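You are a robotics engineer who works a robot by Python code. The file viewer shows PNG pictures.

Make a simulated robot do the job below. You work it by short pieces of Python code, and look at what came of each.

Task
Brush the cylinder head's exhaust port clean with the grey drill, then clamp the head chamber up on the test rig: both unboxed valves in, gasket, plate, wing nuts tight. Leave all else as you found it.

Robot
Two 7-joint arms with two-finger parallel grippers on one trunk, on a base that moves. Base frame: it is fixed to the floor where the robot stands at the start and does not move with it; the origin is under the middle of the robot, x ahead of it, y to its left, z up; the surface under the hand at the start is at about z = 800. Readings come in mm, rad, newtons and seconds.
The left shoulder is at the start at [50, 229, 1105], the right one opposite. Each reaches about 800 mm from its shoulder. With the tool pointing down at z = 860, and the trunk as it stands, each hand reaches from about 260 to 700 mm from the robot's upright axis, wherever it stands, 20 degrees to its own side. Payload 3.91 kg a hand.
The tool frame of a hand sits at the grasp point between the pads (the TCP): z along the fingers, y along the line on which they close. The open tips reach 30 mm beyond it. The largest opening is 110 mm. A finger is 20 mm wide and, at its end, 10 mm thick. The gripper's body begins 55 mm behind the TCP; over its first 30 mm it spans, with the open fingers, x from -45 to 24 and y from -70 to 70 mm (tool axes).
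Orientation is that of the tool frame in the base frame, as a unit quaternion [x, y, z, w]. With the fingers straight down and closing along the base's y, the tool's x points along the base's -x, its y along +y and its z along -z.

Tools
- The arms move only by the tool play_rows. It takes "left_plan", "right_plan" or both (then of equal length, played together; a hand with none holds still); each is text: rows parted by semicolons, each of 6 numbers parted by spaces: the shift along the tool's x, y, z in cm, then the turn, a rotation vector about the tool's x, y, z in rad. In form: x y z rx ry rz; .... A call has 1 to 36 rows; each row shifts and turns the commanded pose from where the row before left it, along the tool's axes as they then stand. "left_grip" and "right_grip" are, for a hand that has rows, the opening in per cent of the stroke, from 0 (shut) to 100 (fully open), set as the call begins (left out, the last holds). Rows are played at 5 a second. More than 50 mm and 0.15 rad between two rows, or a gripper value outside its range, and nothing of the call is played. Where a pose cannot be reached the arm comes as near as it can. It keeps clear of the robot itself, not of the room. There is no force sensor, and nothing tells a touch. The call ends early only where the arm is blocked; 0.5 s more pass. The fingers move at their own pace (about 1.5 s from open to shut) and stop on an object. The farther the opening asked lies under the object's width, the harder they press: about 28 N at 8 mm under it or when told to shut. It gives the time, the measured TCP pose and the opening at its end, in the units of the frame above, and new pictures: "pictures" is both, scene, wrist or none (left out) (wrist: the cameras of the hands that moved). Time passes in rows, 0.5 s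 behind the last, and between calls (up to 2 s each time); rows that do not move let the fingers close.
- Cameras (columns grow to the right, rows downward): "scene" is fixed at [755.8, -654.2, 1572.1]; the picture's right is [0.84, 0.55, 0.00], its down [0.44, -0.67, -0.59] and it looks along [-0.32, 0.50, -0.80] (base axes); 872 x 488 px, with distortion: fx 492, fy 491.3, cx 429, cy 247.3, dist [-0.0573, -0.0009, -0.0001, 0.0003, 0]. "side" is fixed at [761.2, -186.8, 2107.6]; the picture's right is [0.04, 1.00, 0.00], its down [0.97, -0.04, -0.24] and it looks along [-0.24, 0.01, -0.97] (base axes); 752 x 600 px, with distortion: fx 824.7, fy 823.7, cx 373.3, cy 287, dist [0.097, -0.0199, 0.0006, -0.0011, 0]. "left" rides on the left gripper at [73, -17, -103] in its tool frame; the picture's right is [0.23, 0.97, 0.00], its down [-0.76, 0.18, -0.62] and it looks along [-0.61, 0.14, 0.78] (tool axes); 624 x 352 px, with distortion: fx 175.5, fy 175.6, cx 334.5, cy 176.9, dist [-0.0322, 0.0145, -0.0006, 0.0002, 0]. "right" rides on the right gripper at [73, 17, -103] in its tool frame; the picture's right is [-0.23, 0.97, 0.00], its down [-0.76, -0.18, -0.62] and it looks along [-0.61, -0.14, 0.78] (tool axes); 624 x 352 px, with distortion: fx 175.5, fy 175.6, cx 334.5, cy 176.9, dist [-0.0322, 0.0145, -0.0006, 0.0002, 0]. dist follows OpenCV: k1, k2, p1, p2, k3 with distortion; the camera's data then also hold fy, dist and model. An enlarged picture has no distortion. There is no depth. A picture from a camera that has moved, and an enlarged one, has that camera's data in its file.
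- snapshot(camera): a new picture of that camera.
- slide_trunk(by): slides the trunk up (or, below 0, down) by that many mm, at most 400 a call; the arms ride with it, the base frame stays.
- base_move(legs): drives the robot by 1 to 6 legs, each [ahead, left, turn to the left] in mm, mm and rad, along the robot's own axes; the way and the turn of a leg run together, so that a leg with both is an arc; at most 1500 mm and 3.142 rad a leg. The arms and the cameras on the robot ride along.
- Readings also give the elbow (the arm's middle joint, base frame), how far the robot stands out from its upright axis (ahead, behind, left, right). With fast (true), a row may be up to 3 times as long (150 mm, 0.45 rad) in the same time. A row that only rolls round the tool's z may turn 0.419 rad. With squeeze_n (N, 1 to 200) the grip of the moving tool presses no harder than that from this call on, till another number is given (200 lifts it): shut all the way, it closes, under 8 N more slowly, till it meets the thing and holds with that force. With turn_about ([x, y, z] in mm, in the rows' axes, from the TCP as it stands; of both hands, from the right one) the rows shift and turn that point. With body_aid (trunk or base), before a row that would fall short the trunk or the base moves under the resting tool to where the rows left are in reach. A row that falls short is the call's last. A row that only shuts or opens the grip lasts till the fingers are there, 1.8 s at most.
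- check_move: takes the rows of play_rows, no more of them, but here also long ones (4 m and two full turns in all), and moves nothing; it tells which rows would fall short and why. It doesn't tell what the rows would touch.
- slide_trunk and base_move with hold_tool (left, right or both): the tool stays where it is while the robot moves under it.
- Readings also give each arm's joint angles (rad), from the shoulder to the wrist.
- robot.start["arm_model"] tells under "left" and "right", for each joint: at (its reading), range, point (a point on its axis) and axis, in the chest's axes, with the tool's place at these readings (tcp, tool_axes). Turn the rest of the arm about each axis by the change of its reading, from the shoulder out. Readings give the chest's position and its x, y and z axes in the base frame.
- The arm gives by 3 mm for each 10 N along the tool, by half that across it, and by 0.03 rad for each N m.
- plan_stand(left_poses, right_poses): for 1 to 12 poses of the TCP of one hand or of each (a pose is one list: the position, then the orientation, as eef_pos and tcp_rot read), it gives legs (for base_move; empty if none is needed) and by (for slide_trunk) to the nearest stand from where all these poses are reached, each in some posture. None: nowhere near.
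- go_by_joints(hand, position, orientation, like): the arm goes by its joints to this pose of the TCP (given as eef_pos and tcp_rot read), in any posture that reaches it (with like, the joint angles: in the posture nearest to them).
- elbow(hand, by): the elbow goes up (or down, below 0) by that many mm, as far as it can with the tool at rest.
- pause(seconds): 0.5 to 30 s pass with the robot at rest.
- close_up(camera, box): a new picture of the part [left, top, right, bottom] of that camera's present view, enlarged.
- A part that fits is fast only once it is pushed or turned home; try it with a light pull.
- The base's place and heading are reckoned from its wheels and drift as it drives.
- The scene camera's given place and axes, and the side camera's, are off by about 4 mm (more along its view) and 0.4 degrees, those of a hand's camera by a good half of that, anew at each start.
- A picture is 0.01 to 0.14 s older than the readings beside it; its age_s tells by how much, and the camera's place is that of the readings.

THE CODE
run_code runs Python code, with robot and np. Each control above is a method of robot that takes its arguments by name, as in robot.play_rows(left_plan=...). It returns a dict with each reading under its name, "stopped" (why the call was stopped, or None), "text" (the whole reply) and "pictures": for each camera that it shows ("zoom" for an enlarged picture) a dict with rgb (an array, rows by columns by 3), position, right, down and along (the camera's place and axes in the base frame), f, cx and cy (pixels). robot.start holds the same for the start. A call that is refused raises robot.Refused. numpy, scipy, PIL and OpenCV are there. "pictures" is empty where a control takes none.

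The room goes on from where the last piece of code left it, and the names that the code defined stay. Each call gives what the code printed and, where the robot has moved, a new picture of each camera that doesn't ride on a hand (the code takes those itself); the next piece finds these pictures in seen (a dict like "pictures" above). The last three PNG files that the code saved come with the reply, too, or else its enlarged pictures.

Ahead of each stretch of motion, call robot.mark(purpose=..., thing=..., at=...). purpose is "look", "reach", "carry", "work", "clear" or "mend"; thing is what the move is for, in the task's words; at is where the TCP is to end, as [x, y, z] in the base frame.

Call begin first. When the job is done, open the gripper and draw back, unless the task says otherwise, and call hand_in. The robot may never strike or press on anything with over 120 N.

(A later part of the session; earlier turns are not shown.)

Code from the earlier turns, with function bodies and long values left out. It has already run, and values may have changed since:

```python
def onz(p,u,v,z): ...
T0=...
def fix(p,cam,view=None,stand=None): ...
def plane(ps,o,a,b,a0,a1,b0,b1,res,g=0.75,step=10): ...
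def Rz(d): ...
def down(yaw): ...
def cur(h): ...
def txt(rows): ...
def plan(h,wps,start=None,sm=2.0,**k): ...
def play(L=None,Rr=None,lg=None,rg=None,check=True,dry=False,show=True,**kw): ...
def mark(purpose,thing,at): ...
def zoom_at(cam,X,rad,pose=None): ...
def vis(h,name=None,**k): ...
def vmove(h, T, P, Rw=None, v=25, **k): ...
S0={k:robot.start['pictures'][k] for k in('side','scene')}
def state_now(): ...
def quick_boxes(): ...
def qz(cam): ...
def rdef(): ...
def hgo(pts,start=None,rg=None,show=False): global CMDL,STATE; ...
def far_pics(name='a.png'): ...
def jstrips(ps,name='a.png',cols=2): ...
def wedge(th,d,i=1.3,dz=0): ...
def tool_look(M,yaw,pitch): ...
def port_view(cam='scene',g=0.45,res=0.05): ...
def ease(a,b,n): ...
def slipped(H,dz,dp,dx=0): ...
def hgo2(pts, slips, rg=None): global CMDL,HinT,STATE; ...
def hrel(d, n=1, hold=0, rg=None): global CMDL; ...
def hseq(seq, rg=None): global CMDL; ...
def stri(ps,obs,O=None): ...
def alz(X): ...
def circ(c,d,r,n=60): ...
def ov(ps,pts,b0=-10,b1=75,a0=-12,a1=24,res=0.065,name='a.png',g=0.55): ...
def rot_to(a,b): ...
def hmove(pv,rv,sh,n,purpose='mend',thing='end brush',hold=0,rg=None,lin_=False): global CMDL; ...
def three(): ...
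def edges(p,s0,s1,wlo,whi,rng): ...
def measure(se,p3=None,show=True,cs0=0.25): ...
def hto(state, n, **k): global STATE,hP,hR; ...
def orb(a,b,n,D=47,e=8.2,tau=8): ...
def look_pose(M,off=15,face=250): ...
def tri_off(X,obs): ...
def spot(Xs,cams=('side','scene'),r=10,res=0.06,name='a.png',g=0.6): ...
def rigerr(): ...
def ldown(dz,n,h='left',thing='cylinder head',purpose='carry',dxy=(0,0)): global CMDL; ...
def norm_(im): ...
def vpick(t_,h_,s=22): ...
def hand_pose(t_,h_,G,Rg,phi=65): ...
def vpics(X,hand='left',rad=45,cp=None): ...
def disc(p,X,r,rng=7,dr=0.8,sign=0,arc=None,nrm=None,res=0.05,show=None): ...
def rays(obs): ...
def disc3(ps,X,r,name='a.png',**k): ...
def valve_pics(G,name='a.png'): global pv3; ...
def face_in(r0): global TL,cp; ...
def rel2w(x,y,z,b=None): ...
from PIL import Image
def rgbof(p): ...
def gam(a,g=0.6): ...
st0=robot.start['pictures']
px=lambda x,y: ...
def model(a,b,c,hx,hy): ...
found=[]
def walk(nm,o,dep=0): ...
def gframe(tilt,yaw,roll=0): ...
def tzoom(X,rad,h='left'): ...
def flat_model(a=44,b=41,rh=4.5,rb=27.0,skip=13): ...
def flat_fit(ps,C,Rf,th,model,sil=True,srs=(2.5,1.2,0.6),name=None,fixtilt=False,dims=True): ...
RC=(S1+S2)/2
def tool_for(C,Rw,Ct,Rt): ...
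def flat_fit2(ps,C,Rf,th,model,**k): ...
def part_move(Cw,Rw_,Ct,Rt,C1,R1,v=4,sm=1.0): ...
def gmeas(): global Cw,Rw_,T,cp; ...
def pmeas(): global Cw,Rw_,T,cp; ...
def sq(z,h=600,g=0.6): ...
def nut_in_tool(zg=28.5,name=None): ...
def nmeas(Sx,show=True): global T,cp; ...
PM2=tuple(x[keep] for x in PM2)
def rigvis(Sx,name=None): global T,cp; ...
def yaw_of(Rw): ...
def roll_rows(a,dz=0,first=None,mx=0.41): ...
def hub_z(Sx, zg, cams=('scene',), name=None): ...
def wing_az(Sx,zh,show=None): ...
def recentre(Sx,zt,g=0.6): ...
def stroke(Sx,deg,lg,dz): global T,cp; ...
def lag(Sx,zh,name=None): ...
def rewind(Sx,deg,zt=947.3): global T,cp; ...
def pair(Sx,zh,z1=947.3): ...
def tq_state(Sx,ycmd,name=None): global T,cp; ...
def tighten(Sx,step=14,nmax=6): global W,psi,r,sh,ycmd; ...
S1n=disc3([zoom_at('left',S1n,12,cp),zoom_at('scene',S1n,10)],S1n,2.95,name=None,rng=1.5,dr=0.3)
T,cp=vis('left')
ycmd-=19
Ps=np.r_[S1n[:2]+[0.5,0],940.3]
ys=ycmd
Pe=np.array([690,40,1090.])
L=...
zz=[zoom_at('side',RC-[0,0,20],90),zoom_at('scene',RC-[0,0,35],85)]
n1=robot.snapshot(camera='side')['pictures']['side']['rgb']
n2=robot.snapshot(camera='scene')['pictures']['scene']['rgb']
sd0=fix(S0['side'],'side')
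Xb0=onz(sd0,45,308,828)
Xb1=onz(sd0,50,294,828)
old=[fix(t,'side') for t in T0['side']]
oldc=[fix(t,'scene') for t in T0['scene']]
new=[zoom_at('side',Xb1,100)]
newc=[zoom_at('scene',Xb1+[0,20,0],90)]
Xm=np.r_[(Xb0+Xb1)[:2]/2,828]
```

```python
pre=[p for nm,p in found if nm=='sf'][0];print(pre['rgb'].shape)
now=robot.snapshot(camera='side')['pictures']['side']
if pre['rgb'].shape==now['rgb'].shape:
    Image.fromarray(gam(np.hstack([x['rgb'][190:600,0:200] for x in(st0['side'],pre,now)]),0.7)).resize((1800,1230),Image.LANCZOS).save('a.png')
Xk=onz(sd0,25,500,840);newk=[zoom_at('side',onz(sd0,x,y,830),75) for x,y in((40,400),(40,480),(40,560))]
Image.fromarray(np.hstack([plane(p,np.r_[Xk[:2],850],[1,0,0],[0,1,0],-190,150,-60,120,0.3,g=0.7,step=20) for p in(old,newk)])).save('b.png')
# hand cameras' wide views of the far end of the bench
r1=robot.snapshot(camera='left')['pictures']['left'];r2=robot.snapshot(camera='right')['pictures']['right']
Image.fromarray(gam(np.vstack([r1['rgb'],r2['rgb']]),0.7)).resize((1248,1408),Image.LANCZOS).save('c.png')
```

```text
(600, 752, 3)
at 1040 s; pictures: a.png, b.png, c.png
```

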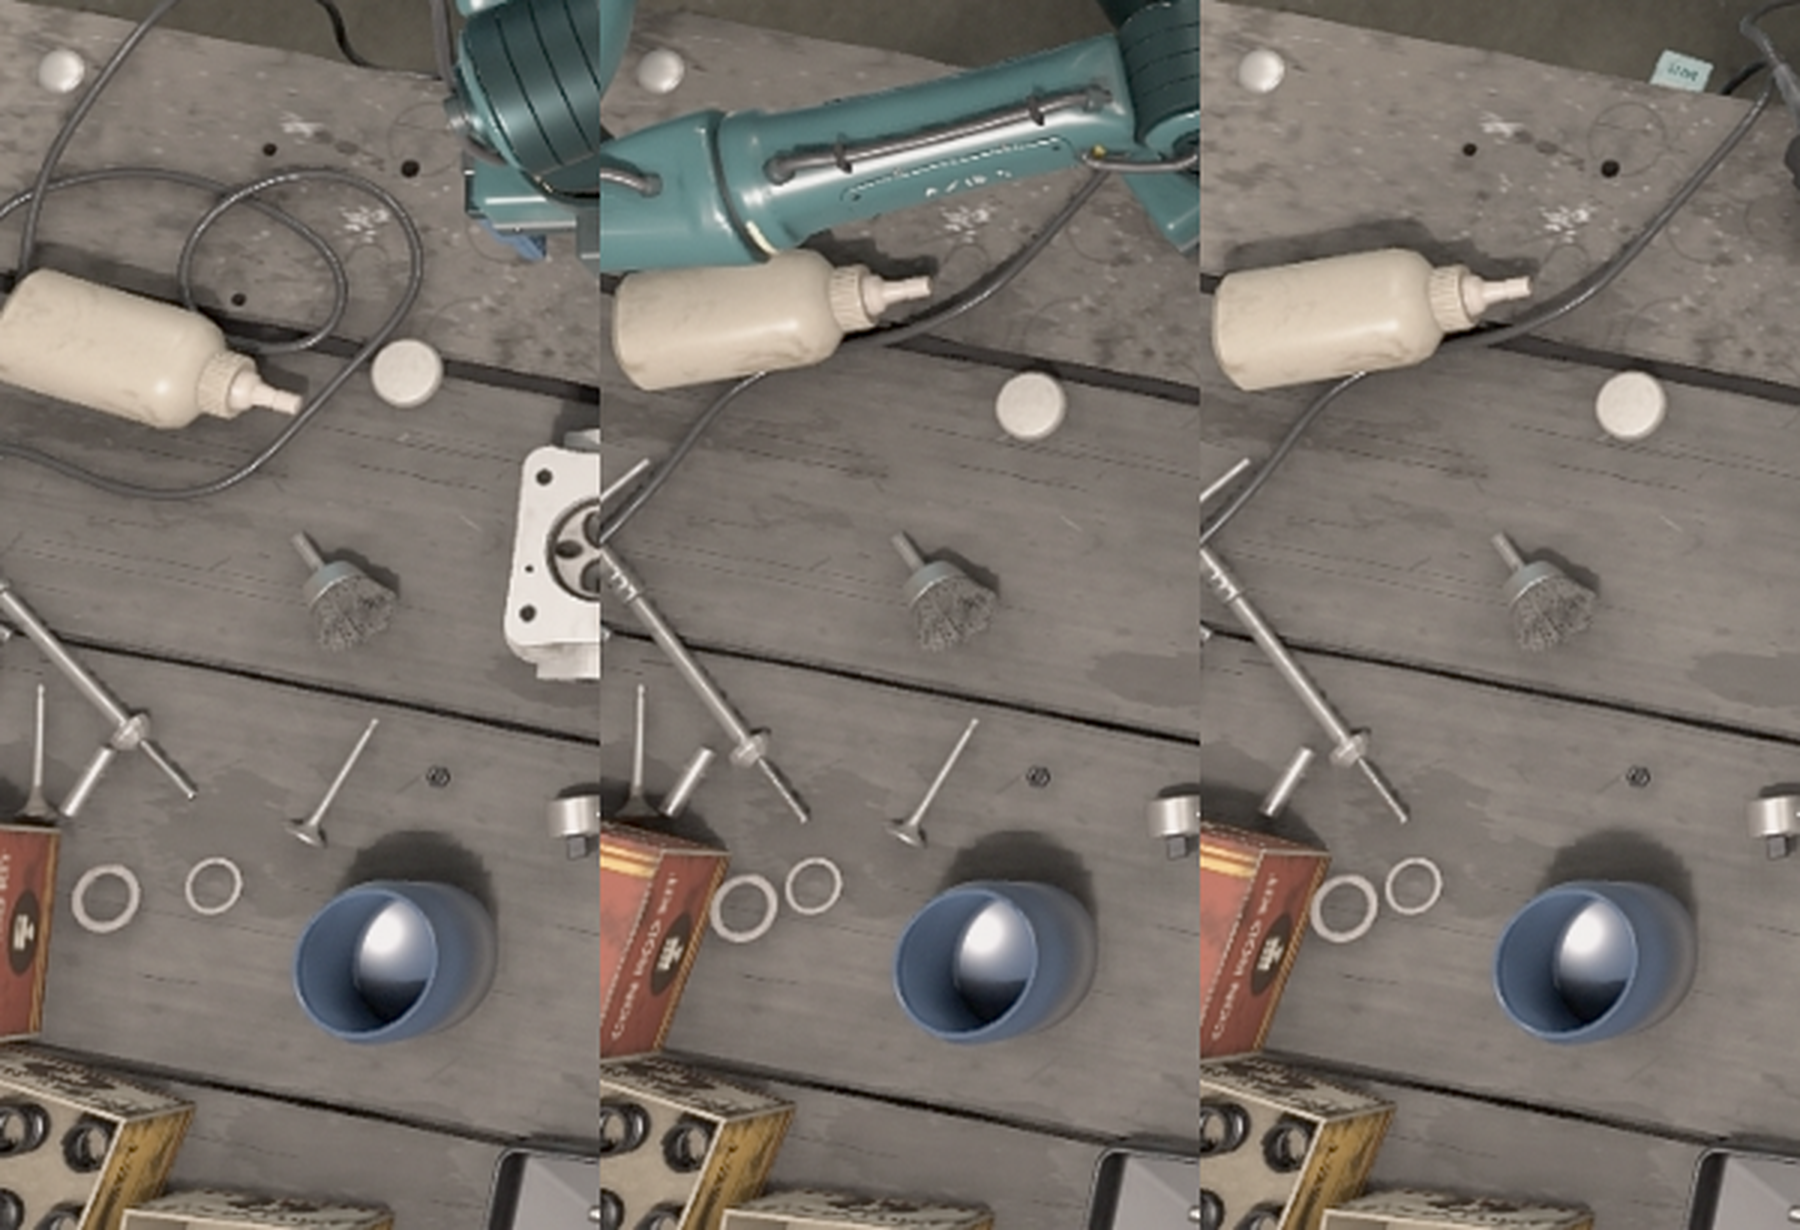

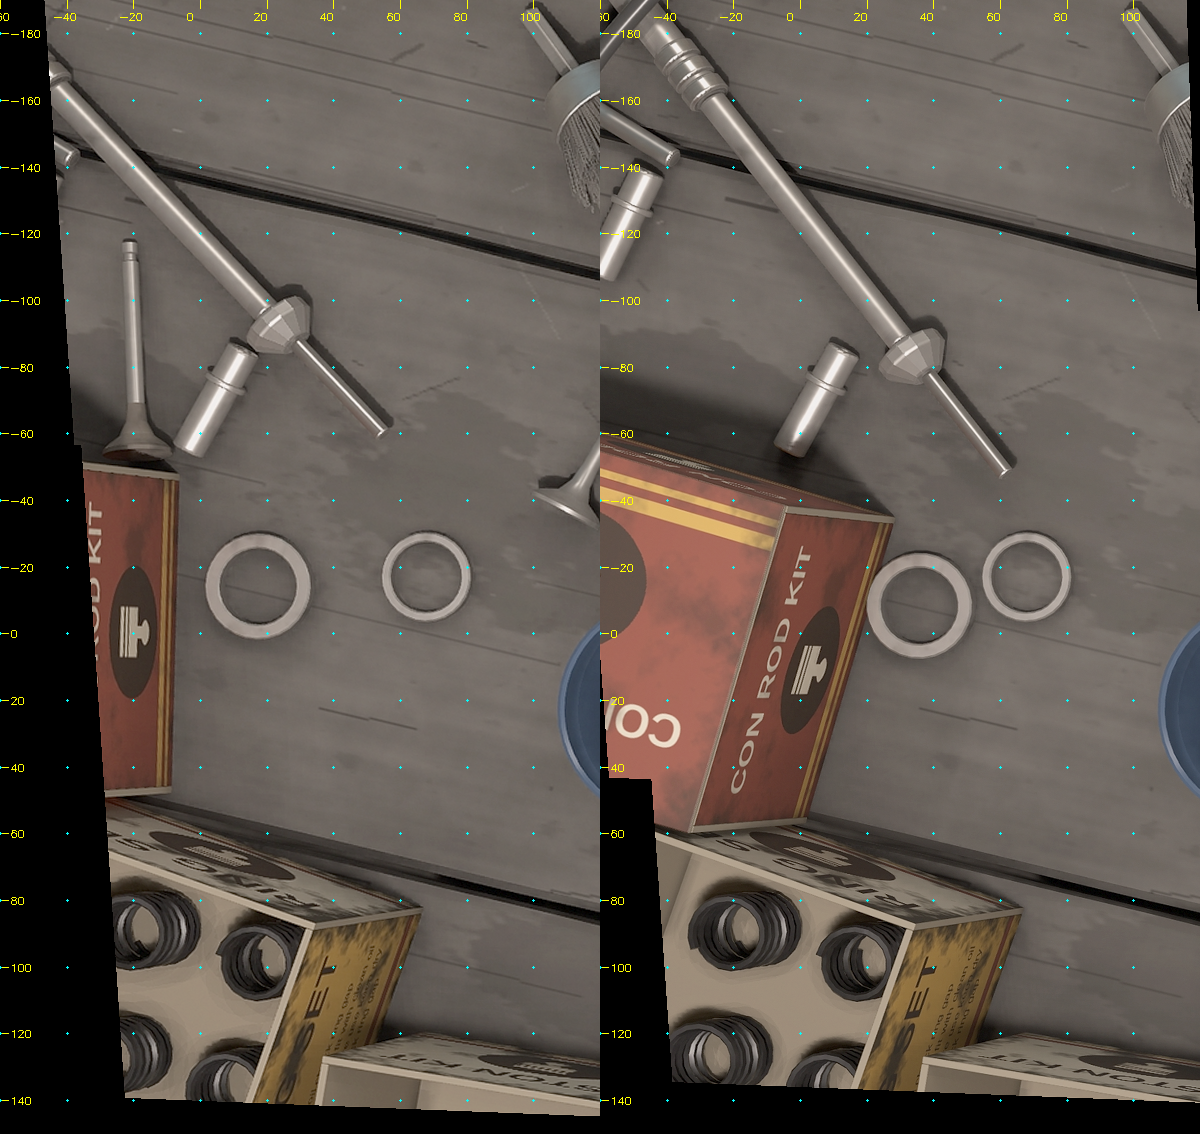

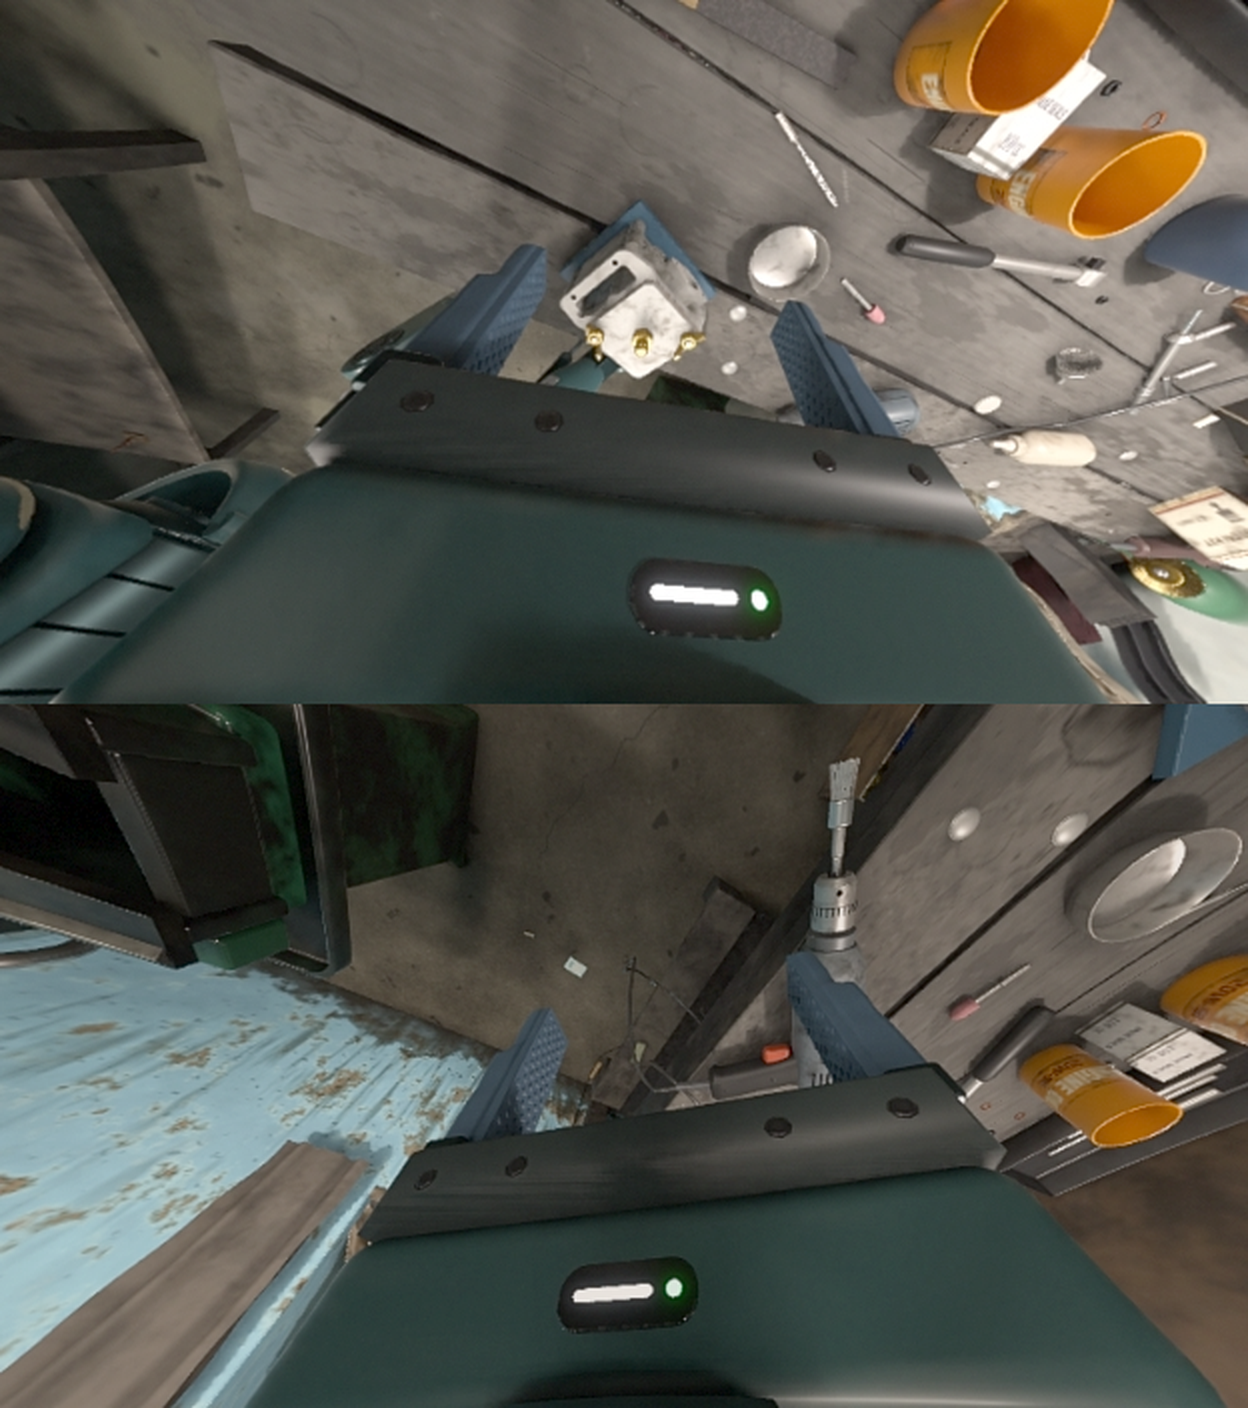

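Request:
hand_in()

```text
Handed in.
```

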